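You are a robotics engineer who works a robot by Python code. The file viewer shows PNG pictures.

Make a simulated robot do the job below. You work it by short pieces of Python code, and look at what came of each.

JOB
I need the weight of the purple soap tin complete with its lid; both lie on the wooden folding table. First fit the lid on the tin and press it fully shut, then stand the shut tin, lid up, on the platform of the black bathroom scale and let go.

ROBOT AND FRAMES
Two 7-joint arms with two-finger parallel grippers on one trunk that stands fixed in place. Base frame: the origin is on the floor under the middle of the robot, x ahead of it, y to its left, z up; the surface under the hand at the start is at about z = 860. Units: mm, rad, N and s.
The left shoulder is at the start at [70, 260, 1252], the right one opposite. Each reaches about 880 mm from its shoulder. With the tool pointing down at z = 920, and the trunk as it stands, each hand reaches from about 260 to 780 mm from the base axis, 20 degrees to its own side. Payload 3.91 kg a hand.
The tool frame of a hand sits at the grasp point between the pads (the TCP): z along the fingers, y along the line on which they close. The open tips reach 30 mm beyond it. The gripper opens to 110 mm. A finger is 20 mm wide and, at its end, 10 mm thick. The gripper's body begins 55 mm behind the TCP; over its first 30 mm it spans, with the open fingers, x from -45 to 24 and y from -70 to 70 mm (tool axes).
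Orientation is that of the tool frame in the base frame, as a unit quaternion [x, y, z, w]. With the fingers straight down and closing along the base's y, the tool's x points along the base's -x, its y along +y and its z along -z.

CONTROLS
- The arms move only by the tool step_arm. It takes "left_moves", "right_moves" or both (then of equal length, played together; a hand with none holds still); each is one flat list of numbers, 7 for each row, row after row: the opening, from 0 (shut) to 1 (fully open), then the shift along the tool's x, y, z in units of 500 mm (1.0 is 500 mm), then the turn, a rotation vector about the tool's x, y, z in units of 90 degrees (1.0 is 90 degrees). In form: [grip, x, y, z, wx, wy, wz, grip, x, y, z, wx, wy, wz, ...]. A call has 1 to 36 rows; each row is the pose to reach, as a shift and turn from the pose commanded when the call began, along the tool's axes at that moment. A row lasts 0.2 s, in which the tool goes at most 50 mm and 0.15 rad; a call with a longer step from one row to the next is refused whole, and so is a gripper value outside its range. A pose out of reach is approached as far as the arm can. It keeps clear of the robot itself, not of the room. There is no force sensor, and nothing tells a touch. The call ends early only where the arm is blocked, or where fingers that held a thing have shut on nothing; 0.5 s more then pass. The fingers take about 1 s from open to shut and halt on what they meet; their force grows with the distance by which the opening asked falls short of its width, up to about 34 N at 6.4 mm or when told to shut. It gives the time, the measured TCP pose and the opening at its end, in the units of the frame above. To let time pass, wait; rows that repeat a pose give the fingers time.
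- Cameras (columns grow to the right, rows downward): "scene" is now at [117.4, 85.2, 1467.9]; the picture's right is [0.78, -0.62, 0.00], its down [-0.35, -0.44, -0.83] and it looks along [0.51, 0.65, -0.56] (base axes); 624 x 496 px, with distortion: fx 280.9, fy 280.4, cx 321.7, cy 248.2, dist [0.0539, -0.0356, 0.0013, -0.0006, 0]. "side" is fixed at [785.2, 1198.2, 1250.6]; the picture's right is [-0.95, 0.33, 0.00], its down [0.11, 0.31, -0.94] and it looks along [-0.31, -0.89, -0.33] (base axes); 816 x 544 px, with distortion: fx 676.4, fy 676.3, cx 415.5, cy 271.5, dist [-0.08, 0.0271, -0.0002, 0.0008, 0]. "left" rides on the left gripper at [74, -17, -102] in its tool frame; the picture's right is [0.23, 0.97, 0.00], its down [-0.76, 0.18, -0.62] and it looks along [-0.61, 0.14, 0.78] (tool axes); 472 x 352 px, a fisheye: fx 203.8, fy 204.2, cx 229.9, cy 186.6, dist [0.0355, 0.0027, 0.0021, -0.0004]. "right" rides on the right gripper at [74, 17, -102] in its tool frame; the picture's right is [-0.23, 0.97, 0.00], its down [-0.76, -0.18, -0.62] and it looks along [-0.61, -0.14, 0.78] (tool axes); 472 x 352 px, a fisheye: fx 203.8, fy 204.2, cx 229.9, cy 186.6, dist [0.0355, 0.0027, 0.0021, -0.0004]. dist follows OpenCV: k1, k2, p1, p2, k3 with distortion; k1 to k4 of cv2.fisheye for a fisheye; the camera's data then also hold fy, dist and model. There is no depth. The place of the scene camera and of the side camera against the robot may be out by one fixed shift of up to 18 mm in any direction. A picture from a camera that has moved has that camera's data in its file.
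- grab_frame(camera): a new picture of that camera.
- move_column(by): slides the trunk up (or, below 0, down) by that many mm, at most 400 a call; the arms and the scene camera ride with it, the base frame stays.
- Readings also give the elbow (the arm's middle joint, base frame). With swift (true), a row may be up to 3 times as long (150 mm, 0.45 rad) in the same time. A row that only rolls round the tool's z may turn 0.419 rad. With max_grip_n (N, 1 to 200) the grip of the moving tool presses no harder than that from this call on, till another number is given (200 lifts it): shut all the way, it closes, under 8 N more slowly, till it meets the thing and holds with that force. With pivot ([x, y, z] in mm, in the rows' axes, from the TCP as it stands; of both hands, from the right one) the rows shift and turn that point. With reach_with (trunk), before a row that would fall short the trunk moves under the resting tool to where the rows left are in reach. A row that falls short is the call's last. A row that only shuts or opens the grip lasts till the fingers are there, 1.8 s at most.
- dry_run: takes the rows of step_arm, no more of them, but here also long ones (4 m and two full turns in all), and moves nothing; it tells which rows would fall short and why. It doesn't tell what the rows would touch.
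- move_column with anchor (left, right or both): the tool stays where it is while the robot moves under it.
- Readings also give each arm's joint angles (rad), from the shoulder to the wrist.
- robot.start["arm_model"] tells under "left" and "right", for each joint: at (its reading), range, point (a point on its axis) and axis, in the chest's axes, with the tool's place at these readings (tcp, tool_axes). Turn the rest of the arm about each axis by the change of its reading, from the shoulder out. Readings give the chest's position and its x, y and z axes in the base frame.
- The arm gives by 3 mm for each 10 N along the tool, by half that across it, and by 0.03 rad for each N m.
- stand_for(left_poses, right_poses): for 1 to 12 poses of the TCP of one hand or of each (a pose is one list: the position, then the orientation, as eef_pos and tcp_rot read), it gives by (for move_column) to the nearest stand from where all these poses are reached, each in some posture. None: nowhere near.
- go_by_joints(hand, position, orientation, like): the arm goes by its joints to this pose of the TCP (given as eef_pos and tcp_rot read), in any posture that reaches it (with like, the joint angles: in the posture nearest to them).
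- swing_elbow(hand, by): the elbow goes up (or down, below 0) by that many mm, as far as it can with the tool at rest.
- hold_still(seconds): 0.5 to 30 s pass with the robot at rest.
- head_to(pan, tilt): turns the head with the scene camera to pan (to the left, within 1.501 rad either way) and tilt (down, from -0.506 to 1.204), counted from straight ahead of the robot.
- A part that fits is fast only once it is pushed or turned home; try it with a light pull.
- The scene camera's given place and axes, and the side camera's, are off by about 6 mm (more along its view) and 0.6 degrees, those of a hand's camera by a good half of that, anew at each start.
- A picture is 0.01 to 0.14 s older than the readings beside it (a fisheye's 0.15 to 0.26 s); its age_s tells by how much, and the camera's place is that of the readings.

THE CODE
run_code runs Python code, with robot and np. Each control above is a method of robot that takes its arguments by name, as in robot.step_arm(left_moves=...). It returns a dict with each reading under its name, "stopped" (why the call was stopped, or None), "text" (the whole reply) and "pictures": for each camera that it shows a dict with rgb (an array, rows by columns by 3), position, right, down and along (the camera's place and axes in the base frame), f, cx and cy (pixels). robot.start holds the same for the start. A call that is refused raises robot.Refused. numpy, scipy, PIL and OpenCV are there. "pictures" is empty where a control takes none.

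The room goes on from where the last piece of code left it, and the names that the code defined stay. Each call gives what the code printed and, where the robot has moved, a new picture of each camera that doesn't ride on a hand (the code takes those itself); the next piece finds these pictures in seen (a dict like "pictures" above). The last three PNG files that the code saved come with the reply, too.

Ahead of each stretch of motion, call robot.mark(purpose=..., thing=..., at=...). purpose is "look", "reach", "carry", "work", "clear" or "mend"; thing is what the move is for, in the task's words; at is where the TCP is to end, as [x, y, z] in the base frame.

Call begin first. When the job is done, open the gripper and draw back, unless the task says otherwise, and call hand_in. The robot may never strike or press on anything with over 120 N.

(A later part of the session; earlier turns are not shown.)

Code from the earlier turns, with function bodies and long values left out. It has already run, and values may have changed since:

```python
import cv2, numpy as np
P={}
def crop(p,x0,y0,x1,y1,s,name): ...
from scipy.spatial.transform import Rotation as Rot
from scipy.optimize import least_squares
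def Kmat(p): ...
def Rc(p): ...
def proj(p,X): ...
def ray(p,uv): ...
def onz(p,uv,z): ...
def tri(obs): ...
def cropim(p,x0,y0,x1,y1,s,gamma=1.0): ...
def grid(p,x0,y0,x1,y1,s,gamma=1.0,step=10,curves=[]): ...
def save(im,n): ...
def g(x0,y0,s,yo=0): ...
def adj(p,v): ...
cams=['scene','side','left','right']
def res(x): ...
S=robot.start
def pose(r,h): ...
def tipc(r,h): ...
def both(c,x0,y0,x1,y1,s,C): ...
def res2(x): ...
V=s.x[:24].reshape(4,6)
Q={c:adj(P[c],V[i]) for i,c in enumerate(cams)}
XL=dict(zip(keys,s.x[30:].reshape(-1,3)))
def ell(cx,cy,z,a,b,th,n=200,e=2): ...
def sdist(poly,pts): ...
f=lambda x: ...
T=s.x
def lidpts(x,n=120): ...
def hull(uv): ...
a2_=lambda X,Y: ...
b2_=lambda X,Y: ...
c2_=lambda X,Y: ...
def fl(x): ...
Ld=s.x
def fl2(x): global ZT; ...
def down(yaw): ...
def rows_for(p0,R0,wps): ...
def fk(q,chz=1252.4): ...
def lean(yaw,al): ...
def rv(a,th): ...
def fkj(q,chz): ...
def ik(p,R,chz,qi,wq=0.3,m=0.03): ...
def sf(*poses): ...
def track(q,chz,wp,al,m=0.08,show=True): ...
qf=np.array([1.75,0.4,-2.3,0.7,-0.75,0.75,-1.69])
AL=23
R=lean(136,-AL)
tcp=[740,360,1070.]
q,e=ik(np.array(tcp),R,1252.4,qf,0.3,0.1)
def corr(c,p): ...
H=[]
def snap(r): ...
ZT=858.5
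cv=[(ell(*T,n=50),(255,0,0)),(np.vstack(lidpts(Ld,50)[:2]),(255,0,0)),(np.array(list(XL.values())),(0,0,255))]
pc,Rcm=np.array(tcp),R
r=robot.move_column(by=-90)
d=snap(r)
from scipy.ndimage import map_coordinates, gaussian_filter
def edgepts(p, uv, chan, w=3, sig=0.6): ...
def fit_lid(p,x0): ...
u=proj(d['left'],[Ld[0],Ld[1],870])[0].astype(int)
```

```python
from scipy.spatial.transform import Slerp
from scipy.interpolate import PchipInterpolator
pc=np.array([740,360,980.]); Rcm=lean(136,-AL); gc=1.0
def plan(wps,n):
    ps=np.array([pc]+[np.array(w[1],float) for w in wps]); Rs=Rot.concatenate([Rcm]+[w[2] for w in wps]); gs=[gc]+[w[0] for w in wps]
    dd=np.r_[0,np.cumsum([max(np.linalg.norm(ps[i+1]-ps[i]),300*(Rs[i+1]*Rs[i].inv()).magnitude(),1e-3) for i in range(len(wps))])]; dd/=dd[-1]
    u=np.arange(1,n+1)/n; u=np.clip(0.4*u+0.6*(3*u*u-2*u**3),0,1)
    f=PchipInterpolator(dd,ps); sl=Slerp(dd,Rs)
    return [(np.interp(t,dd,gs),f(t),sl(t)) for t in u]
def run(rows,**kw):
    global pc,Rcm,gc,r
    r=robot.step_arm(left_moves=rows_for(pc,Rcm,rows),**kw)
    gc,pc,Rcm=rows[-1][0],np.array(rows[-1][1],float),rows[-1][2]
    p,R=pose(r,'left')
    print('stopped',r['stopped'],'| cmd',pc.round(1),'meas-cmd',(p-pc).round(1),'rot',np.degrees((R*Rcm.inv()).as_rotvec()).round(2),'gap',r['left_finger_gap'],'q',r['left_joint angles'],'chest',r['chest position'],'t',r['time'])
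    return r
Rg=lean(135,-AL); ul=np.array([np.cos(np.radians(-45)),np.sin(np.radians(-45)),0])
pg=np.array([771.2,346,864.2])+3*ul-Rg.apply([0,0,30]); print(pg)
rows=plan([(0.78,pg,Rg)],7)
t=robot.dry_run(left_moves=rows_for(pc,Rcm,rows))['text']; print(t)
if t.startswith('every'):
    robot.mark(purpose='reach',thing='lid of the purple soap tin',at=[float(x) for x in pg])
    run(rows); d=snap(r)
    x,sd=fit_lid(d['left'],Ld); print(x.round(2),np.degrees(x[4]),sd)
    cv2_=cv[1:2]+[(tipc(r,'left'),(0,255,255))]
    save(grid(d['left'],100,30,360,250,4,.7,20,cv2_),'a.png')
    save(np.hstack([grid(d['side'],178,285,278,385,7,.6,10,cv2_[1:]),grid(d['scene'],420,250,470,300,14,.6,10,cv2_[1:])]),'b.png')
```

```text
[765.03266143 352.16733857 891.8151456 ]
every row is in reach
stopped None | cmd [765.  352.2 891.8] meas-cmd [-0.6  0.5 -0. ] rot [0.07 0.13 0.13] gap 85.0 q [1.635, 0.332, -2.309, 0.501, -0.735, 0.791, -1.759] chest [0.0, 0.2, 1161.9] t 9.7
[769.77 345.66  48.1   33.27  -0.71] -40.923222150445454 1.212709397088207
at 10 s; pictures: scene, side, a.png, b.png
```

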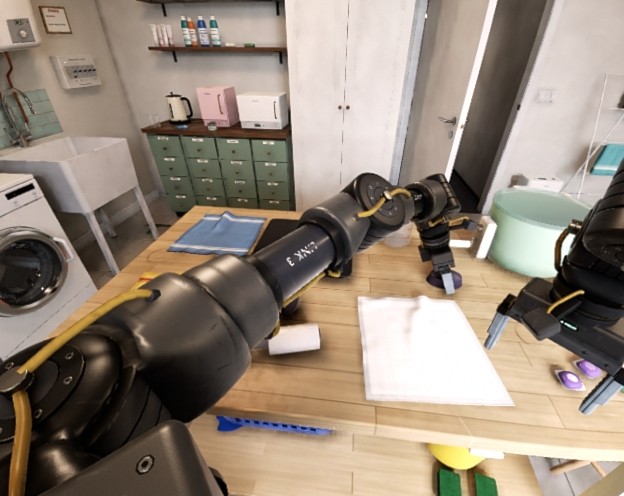

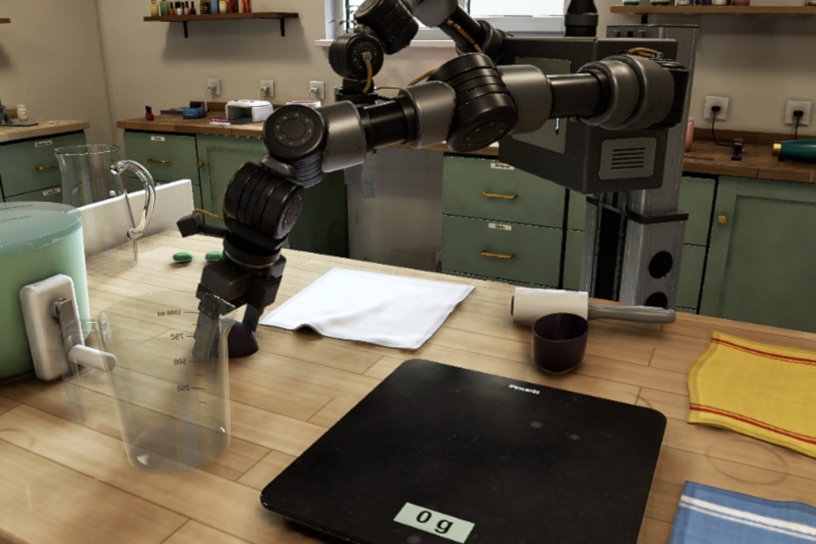

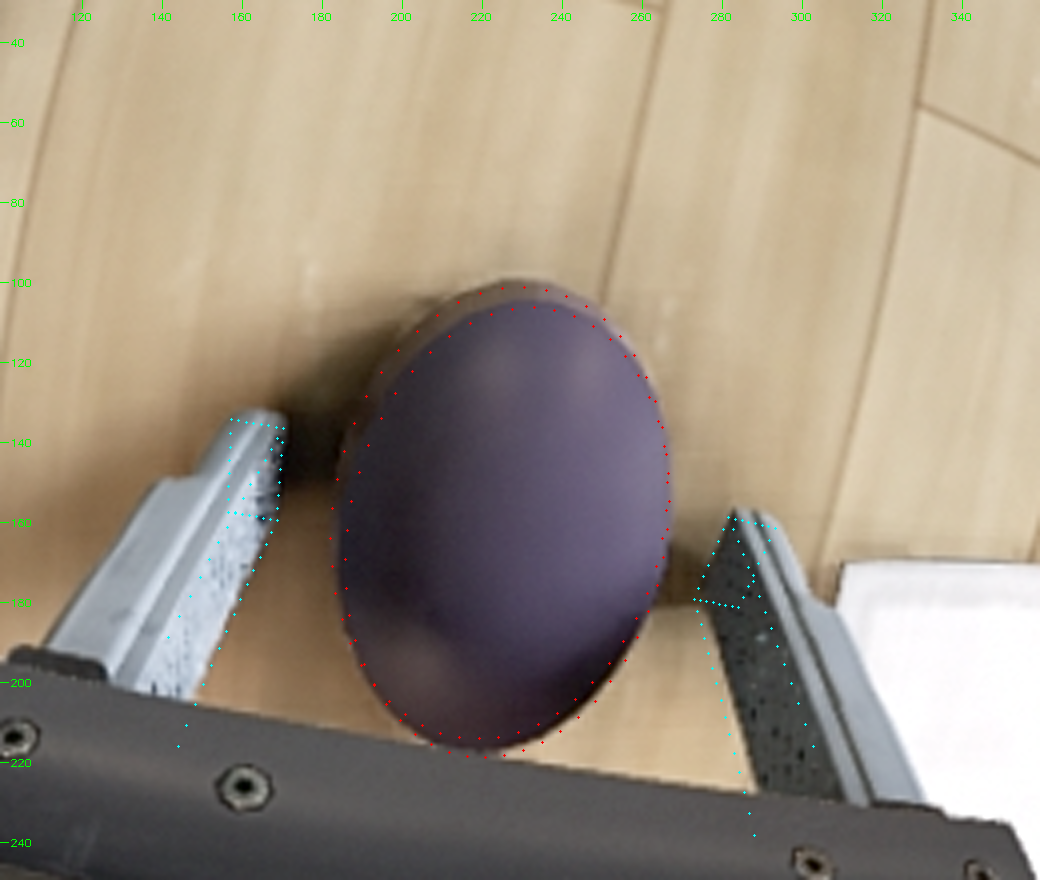

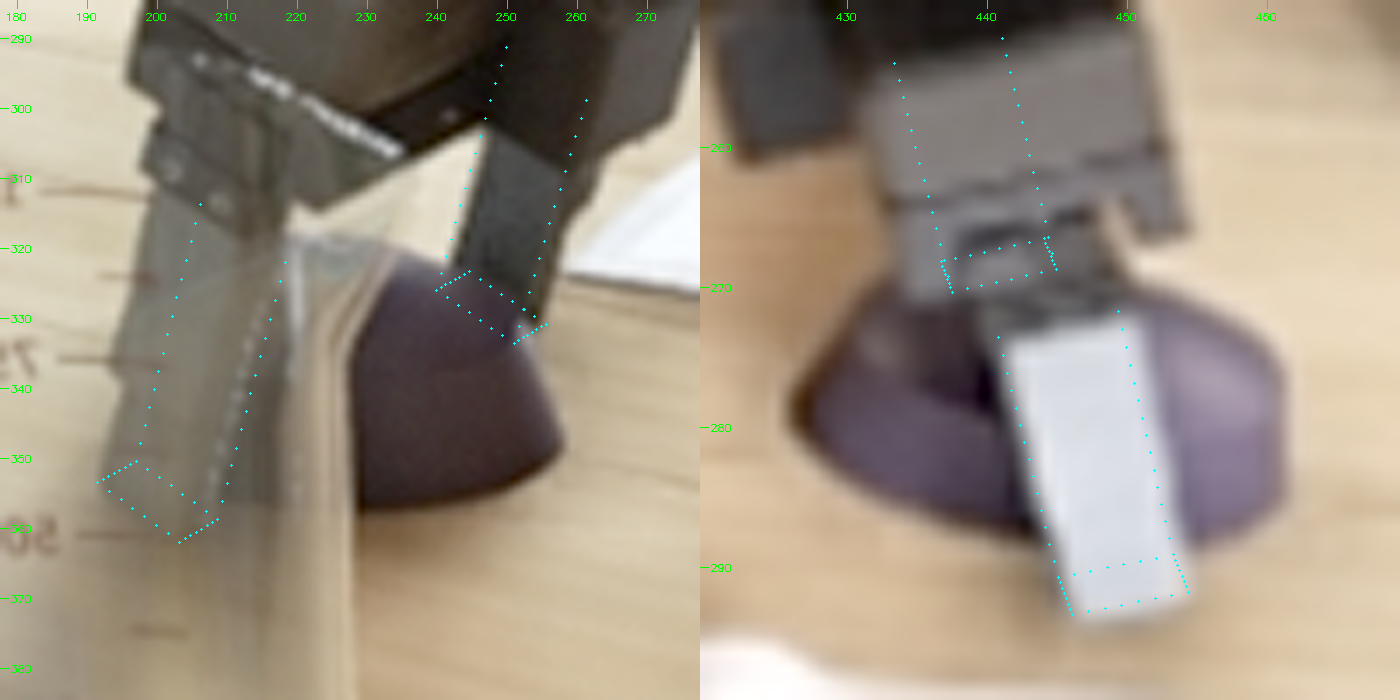

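```python
robot.mark(purpose='reach',thing='lid of the purple soap tin',at=[float(x) for x in pg])
run([(0,pc,Rcm)],max_grip_n=28); d=snap(r)
for h in H:
    p,R=pose(h['r'],'left'); print(R.inv().apply(h['raw']['left']['position']-p).round(2),R.inv().apply(h['raw']['left']['along']).round(4),R.inv().apply(h['raw']['left']['right']).round(4))
p,R=pose(S,'left'); print(R.inv().apply(P['left']['position']-p).round(2),R.inv().apply(P['left']['along']).round(4),R.inv().apply(P['left']['right']).round(4))
save(np.hstack([grid(H[-2]['left'],140,70,320,240,4,.7,20),grid(d['left'],140,70,320,240,4,.7,20)]),'a.png')
save(np.hstack([grid(d['side'],178,285,278,385,7,.6,10),grid(d['scene'],420,250,470,300,14,.6,10)]),'b.png')
```

```text
stopped None | cmd [765.  352.2 891.8] meas-cmd [-0.7  0.4 -0. ] rot [0.07 0.13 0.13] gap 63.5 q [1.635, 0.332, -2.309, 0.503, -0.737, 0.791, -1.761] chest [-0.4, -0.4, 1160.4] t 10.8
[  75.43  -17.11 -103.24] [-0.6063  0.141   0.7826] [0.2286 0.9735 0.0017]
[  76.18  -17.32 -102.35] [-0.6067  0.1435  0.782 ] [ 0.2275  0.9738 -0.0023]
[  75.95  -17.86 -100.51] [-0.6074  0.1416  0.7817] [0.2271 0.9739 0.    ]
[  75.95  -18.   -100.51] [-0.6073  0.142   0.7816] [ 0.2272  0.9739 -0.0004]
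[  73.84  -17.65 -102.3 ] [-0.6061  0.1421  0.7826] [ 0.2273  0.9739 -0.0007]
at 11 s; pictures: scene, side, a.png, b.png
```

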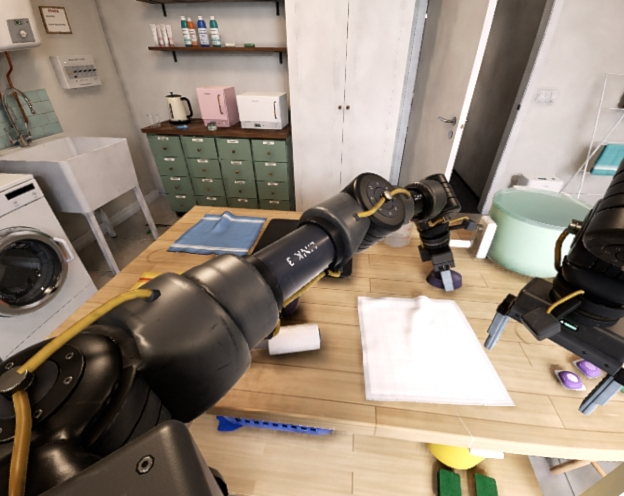

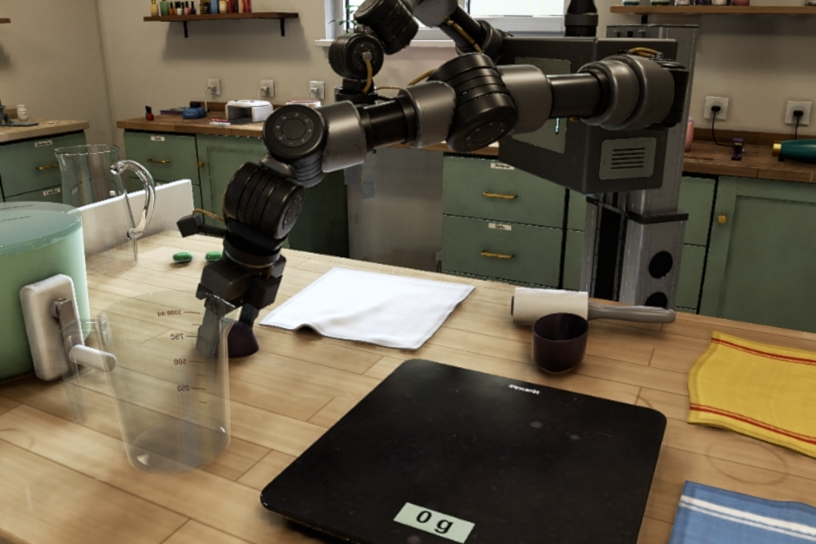

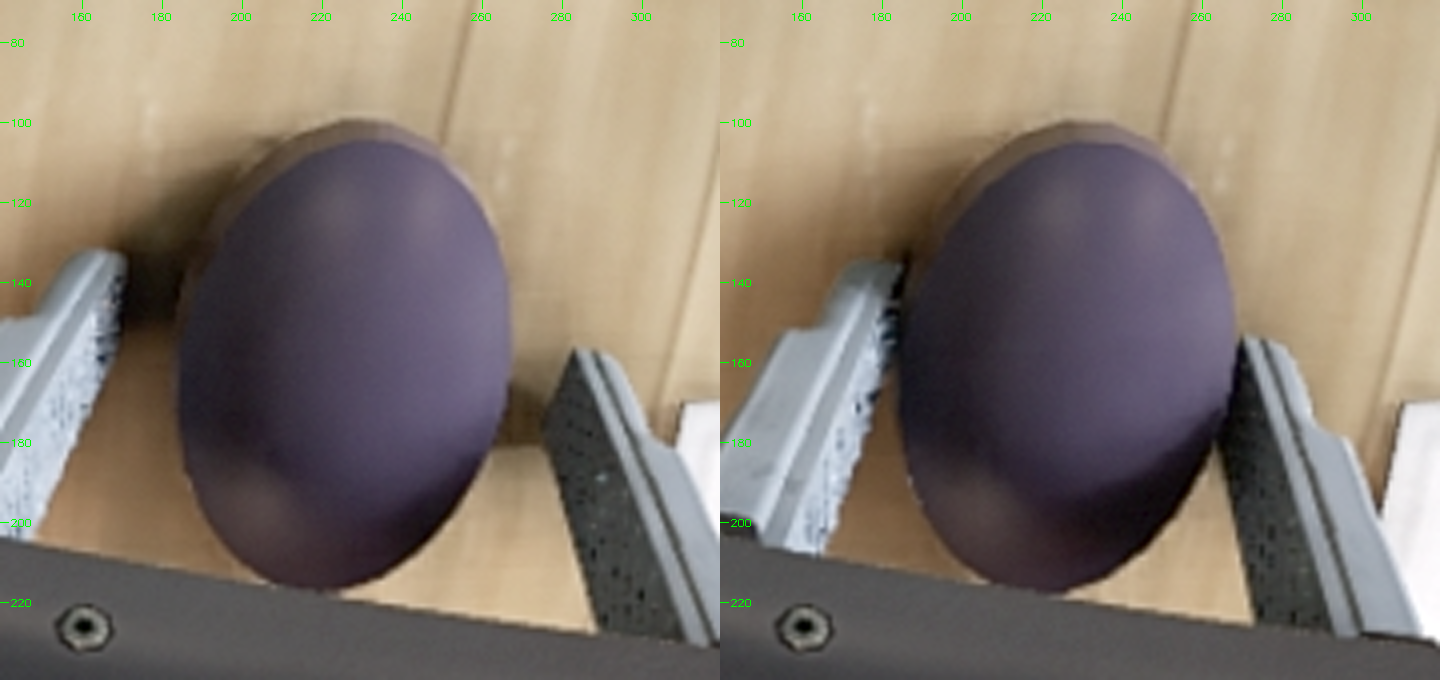

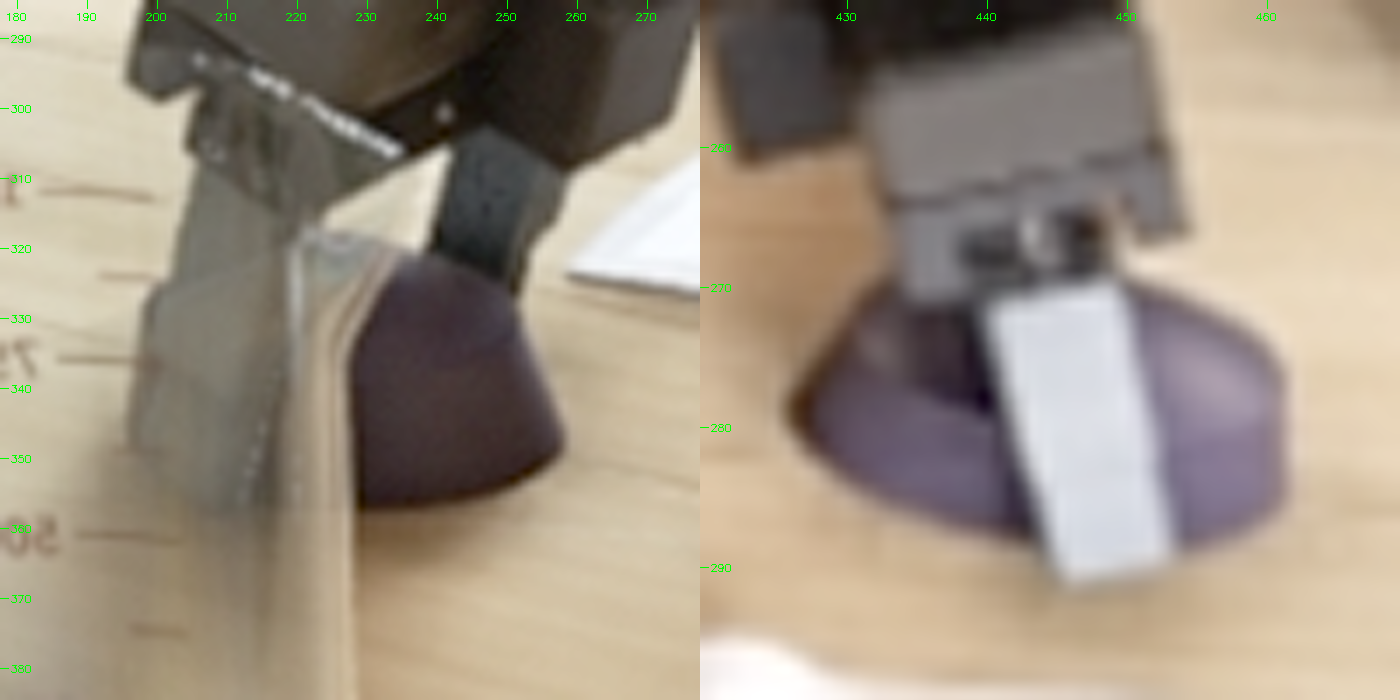

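```python
Hg=d
robot.mark(purpose='carry',thing='lid of the purple soap tin',at=[765,352,1022])
r=robot.move_column(by=130); pc=pc+[0,0,130]; print(r['text'][:330]); d=snap(r)
save(np.hstack([grid(Hg['left'],140,70,320,240,4,.7,20),grid(d['left'],140,70,320,240,4,.7,20)]),'a.png')
L0=Ld.copy(); L0[:5]=[771.2,346,46.8,32.3,np.radians(-45)]
lid_t=[Rg.inv().apply(c-pg) for c in lidpts(L0,50)]
def lidw(p,R): return [p+R.apply(c) for c in lid_t]
def view(d,c,X,hw,s,curves=[],gm=.6):
    u=proj(d[c],X)[0].astype(int); H_,W_=d[c]['rgb'].shape[:2]; u=np.clip(u,[hw,hw],[W_-hw,H_-hw])
    return grid(d[c],u[0]-hw,u[1]-hw,u[0]+hw,u[1]+hw,s,gm,10,curves)
W=lidw(pc,Rcm); cvs=[(np.vstack(W[:2]),(255,0,0))]
save(np.hstack([view(d,'side',W[1].mean(0),50,7,cvs),view(d,'scene',W[1].mean(0),25,14,cvs)]),'b.png')
```

```text
time: 13.1
left_eef_pos: [764.9, 352.5, 1020.9]
left_tcp_rot: [0.906, -0.375, 0.182, 0.076]
left_finger_gap: 63.5
left_joint angles: [1.634, 0.333, -2.316, 0.506, -0.724, 0.792, -1.749]
left_elbow: [436.0, 364.8, 1293.7]
right_eef_pos: [520.0, 90.5, 1156.2]
right_tcp_rot: [-0.001, 1.0, 0.0, 0.0]
right_finger_gap: 110.2
right_joi
at 13 s; pictures: scene, side, a.png, b.png
```

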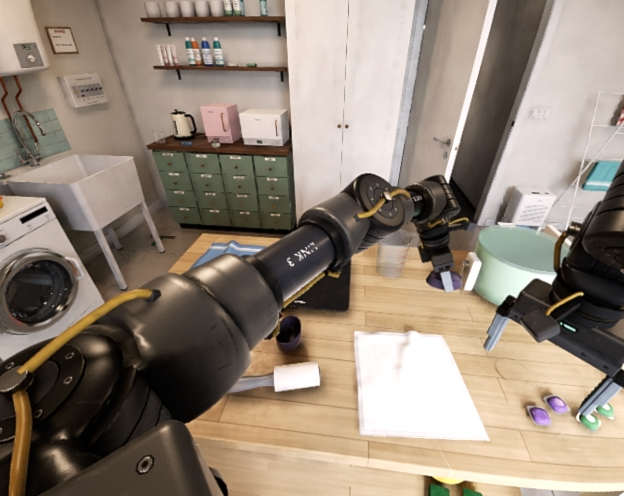

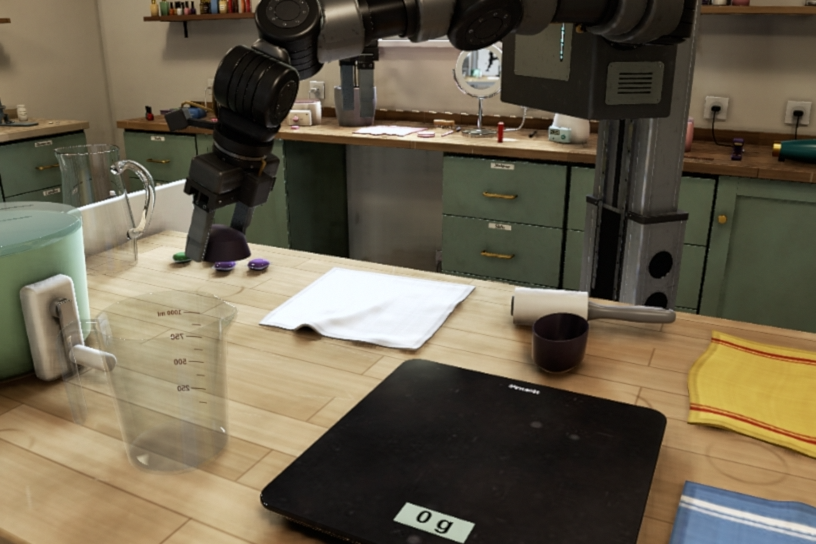

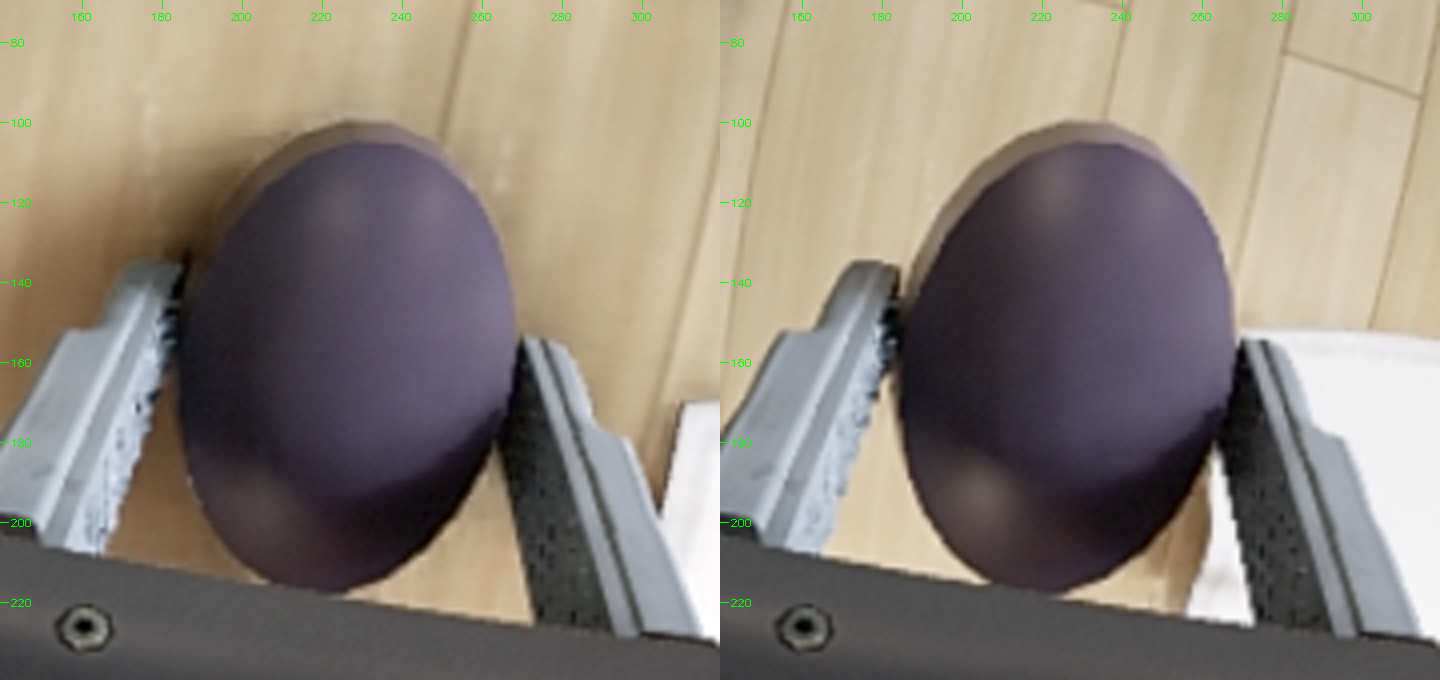

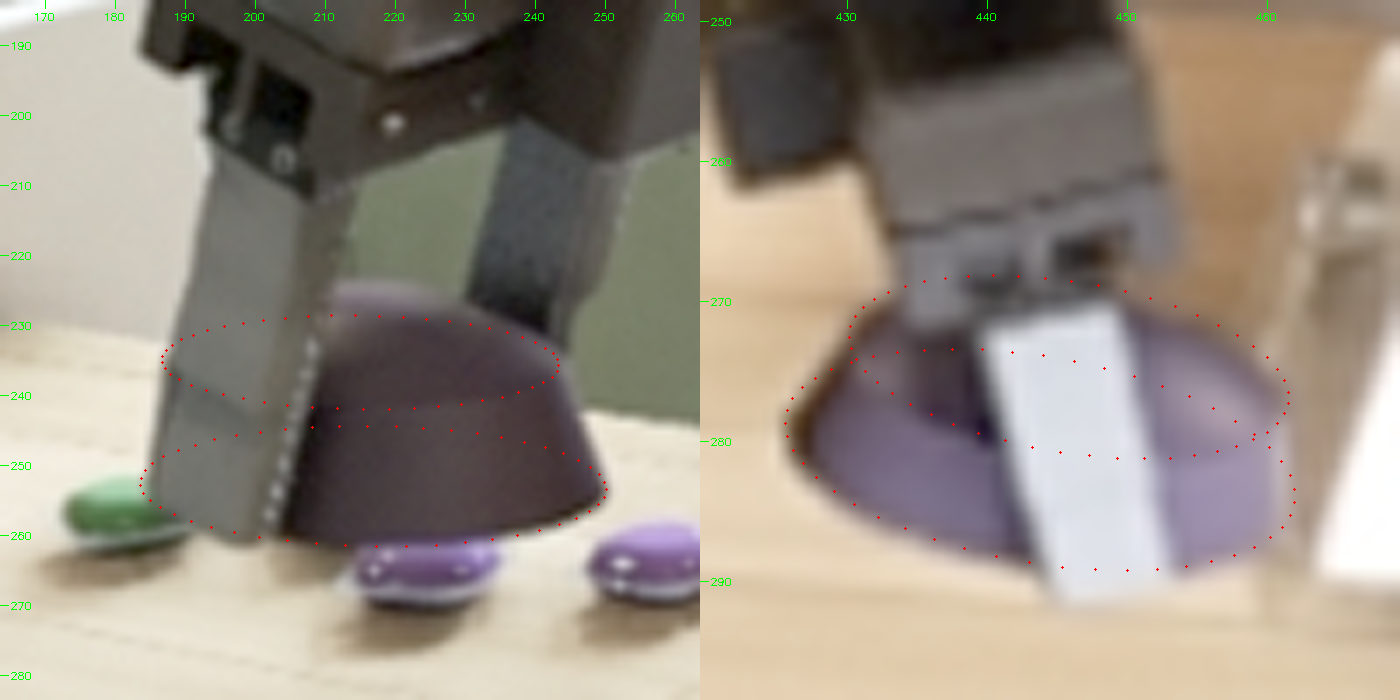

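```python
lc_t=Rg.inv().apply(np.array([771.2,346,858.5])-pg); print(lc_t)
Rp=lean(180+41.3,-AL)
def tcp_for(c,R): return np.array(c,float)-R.apply(lc_t)
def camat(p,R):
    q=dict(Q['left']); p0,R0=pose(S,'left'); M=R*R0.inv()
    q['position']=p+M.apply(Q['left']['position']-p0)
    for k in ('right','down','along'): q[k]=M.apply(Q['left'][k])
    return q
ims=[]
for c in ([425,450,960],[415,455,950],[445,455,960]):
    q=camat(tcp_for(c,Rp),Rp); q['rgb']=d['left']['rgb']; ims.append(grid(q,120,30,400,260,2,.7,20,cv[:1]))
save(np.hstack(ims),'a.png')
rows=plan([(0,tcp_for([425,450,960],Rp),Rp)],16)
ext=[(0,tcp_for(c,Rp),Rp) for c in ([400,490,945],[381,531,925],[381,531,890],[381,531,945],[470,615,945],[560,700,945],[560,700,925])]
print(robot.dry_run(left_moves=rows_for(pc,Rcm,rows+ext))['text'])
```

```text
[-4.98868199  0.         34.07468428]
every row is in reach
at 13 s; pictures: scene, side, a.png
```

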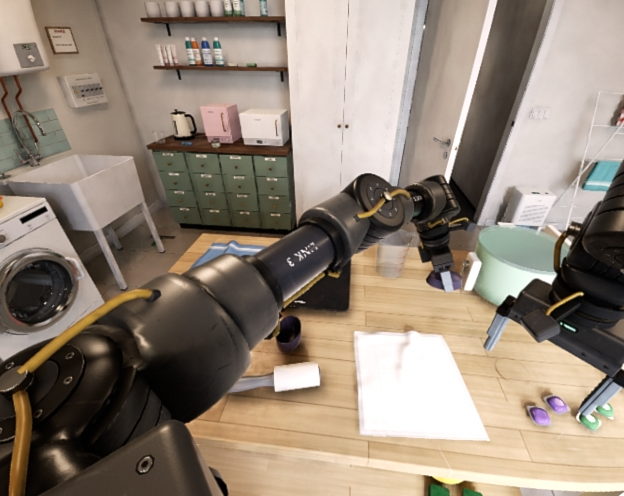

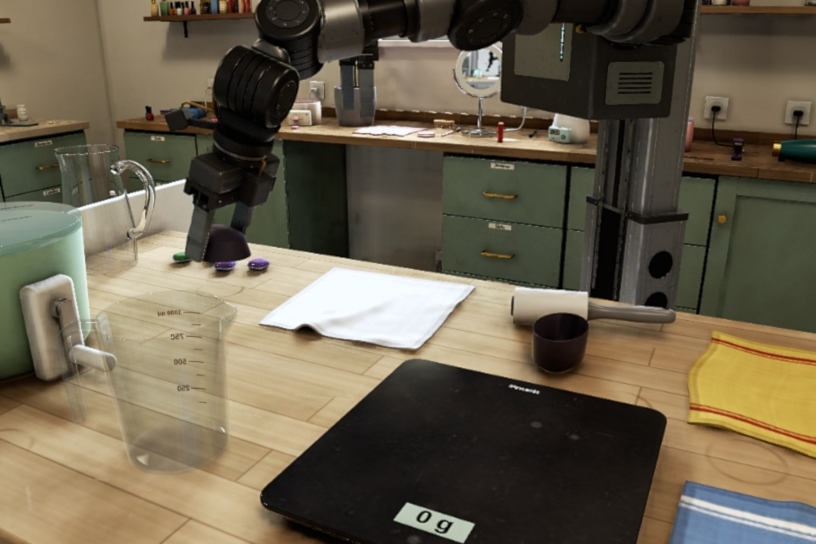

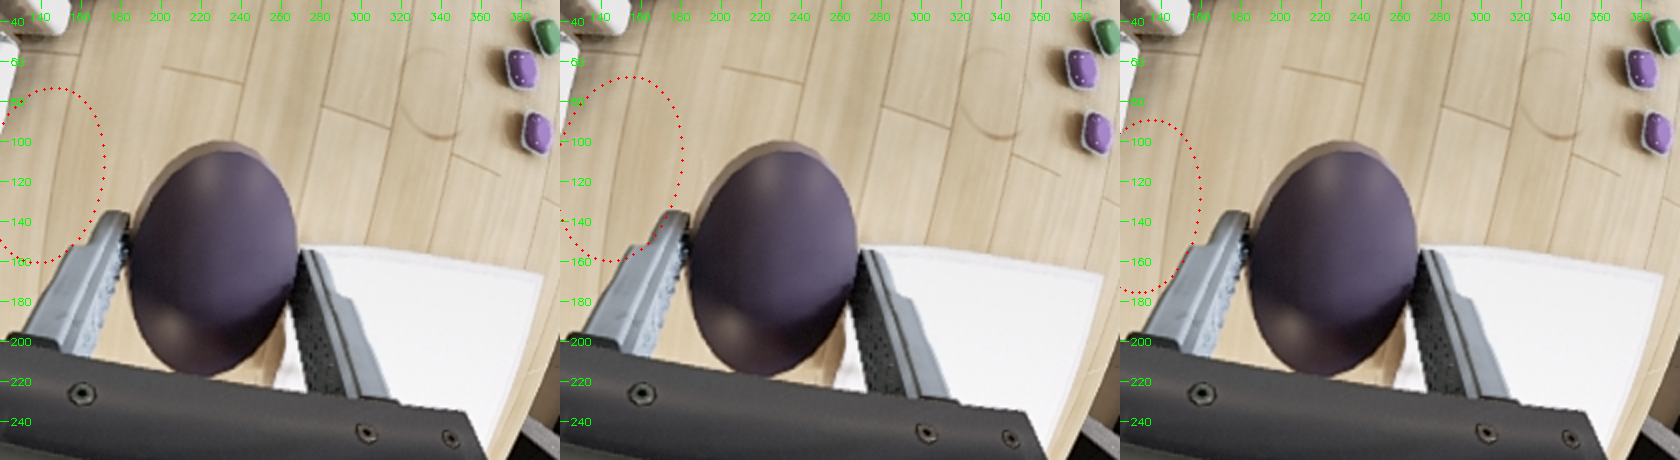

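```python
rows=plan([(0,tcp_for([432,458,946],Rp),Rp)],16)
robot.mark(purpose='carry',thing='lid of the purple soap tin',at=[float(x) for x in tcp_for([381,531,908],Rp)])
run(rows); d=snap(r); d['cmd']=(pc.copy(),Rcm)
W=lidw(pc,Rcm); cvs=[(np.vstack(W[:2]),(255,0,0)),(ell(*T,n=50),(0,255,255))]
save(grid(d['left'],80,50,320,240,5,.6,20,cvs),'a.png')
save(np.hstack([view(d,'side',[405,495,930],70,6,cvs),view(d,'scene',[405,495,930],42,10,cvs)]),'b.png')
save(grid(d['left'],0,0,472,352,3,.8,20,cv[2:]),'c.png')
```

```text
stopped None | cmd [425.4 452.2 979.3] meas-cmd [ 0.3  0.9 -0.7] rot [-0.09 -0.21  0.  ] gap 63.6 q [1.751, 1.108, -2.096, 2.234, -1.333, -0.548, 0.265] chest [0.3, -0.5, 1292.0] t 16.8
at 17 s; pictures: scene, side, a.png, b.png, c.png
```

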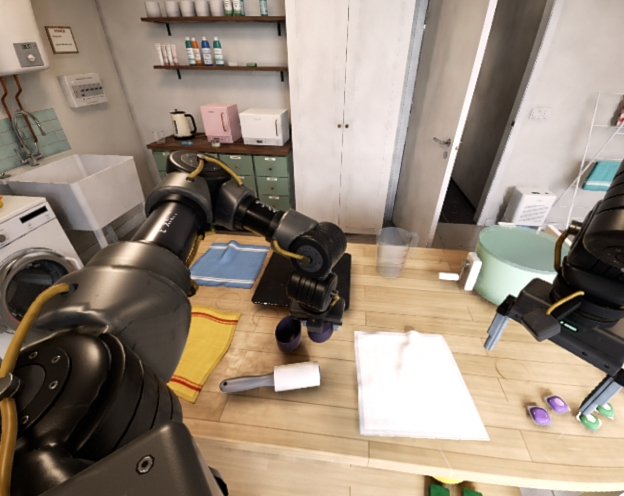

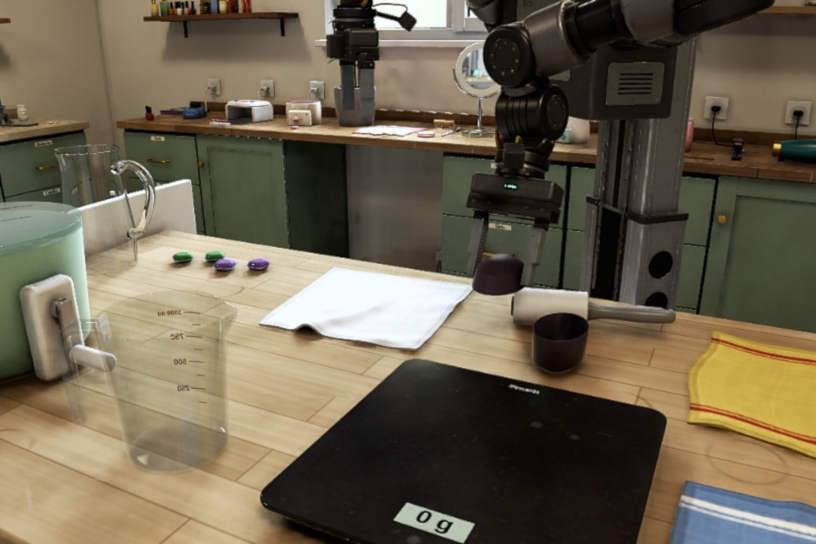

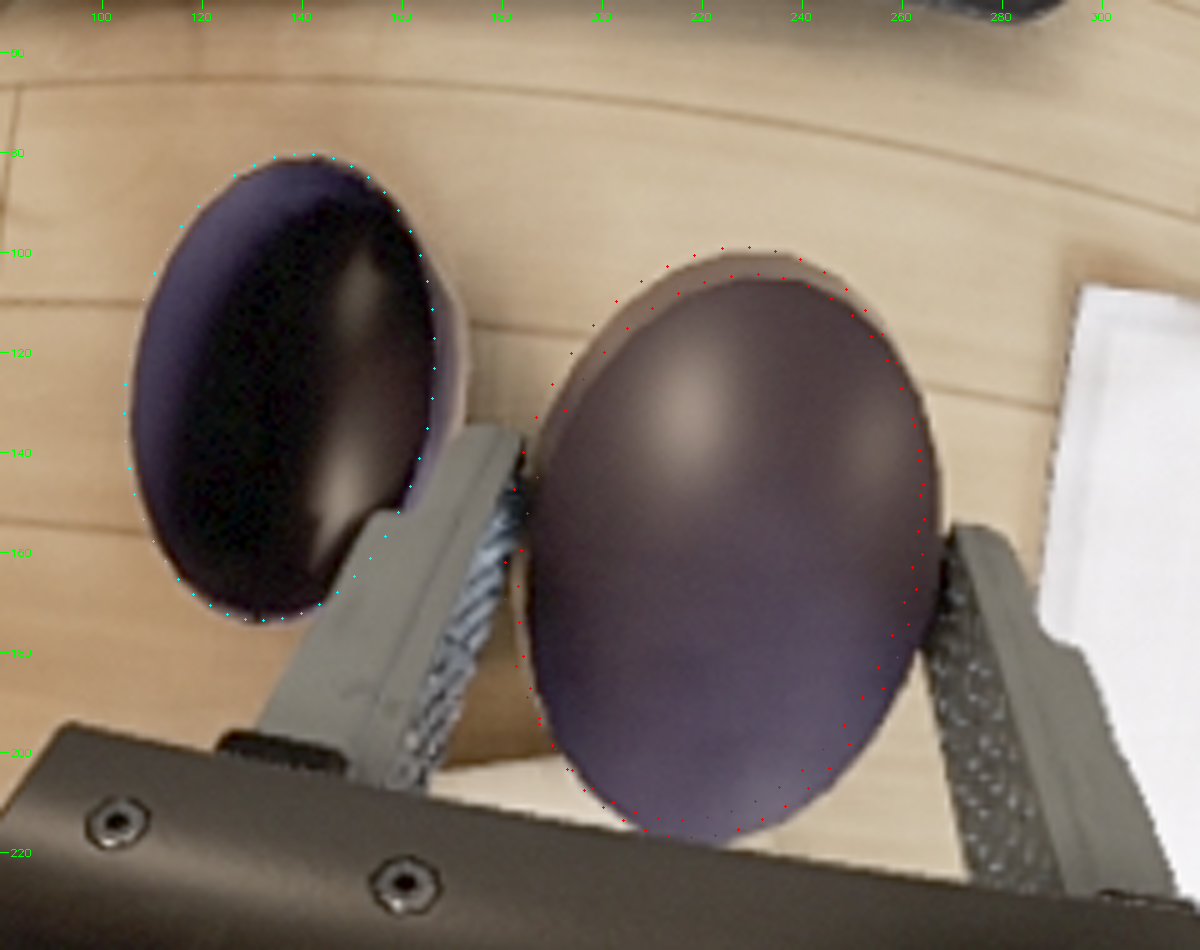

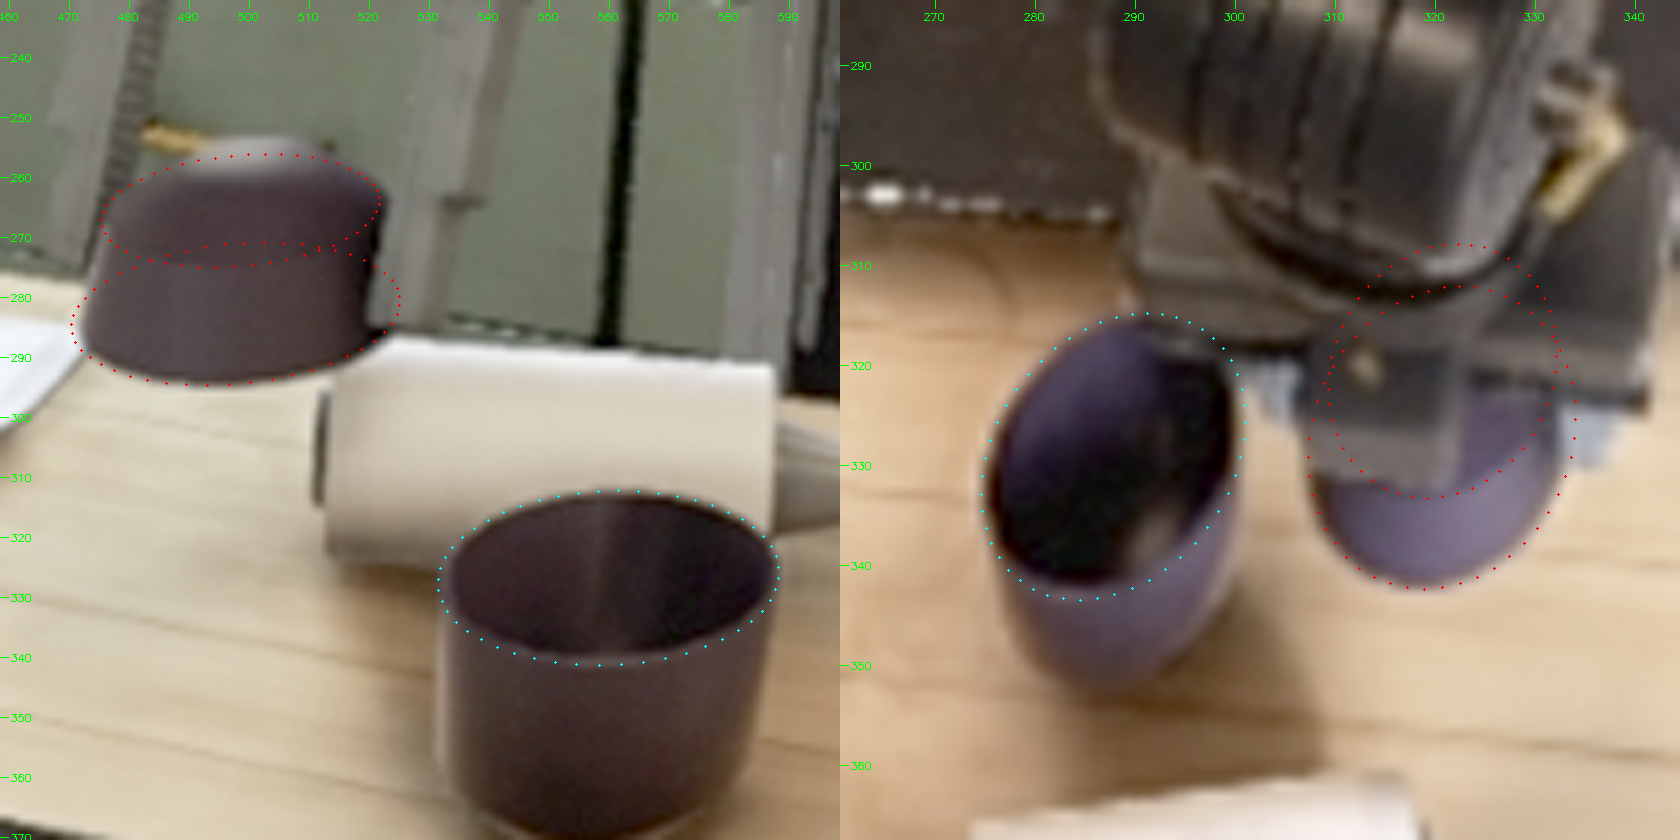

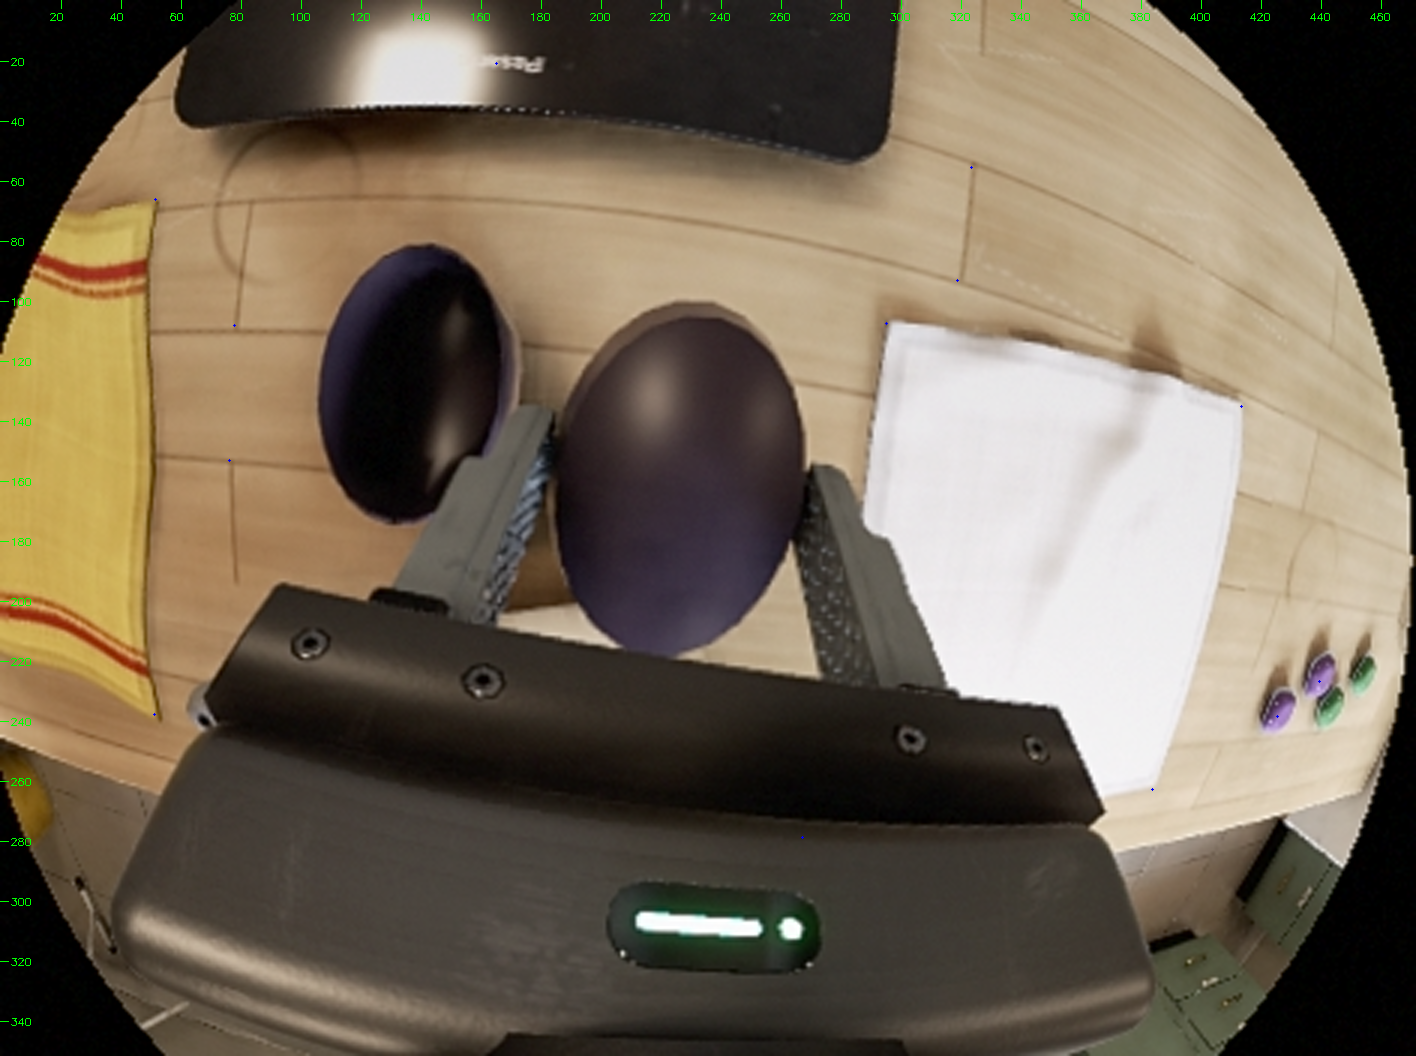

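```python
Hs=d; p=d['left']; lum=p['rgb'].astype(float)@[.4,.5,.1]
e,st=edgepts(p,proj(p,ell(*T,n=90)),lum,3)
keep=~((e[:,0]>142)&(e[:,1]>146)); et=e[keep]
# on the right the strongest edge is the inner one
outer=~((et[:,0]>162)|((et[:,0]>158)&(et[:,1]>130)))
s=least_squares(lambda x:sdist(proj(p,ell(x[0],x[1],907.5,*x[2:5])),et)+np.where(outer,0,x[5]),[381,531,46,32,.72,.5],loss='soft_l1',f_scale=.3); Tn=s.x
print('tin',Tn.round(2),np.degrees(Tn[4]),s.fun.std())
x0=[433.5,456.5,46.8,32.3,np.radians(41.3)]
e,st=edgepts(p,proj(p,ell(x0[0],x0[1],946,*x0[2:],n=90)),lum,2.5)
keep=~(((e[:,0]<196)&(e[:,1]>122)&(e[:,1]<185))|((e[:,0]>255)&(e[:,1]>152)&(e[:,1]<184))|((e[:,1]>212)&(e[:,0]<226))); el=e[keep]
s=least_squares(lambda x:sdist(proj(p,ell(x[0],x[1],946,*x[2:5])),el),x0,loss='soft_l1',f_scale=.3); Ln=s.x
print('lid',Ln.round(2),np.degrees(Ln[4]),s.fun.std())
def lidhull(x,z=946):
    global ZT
    ZT=z; return np.vstack(lidpts([x[0],x[1],x[2],x[3],x[4],23,x[2]*.86,x[3]*.85,14]))
s=least_squares(lambda x:sdist(hull(proj(p,lidhull(x))),el),x0,loss='soft_l1',f_scale=.3); print('lid hull',s.x.round(2),np.degrees(s.x[4]),s.fun.std())
cvs=[(ell(Tn[0],Tn[1],907.5,*Tn[2:5],n=60),(0,255,255)),(ell(Ln[0],Ln[1],946,*Ln[2:5],n=60),(255,0,0))]
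save(grid(p,95,70,280,225,8,.6,20,cvs),'a.png')
save(np.hstack([view(d,'side',[405,495,930],70,6,cvs),view(d,'scene',[405,495,930],42,10,cvs)]),'b.png')
save(grid(p,98,72,180,182,10,.45,20),'c.png')
```

```text
tin [381.5  530.39  46.82  32.36   0.71  -0.24] 40.65663013450552 0.4929133179285898
lid [433.32 456.75  46.1   33.51   0.71] 40.56813436077067 1.2860519259106604
lid hull [433.7  458.68  44.63  32.79   0.64] 36.71669920489126 1.2363789702504475
at 17 s; pictures: a.png, b.png, c.png
```

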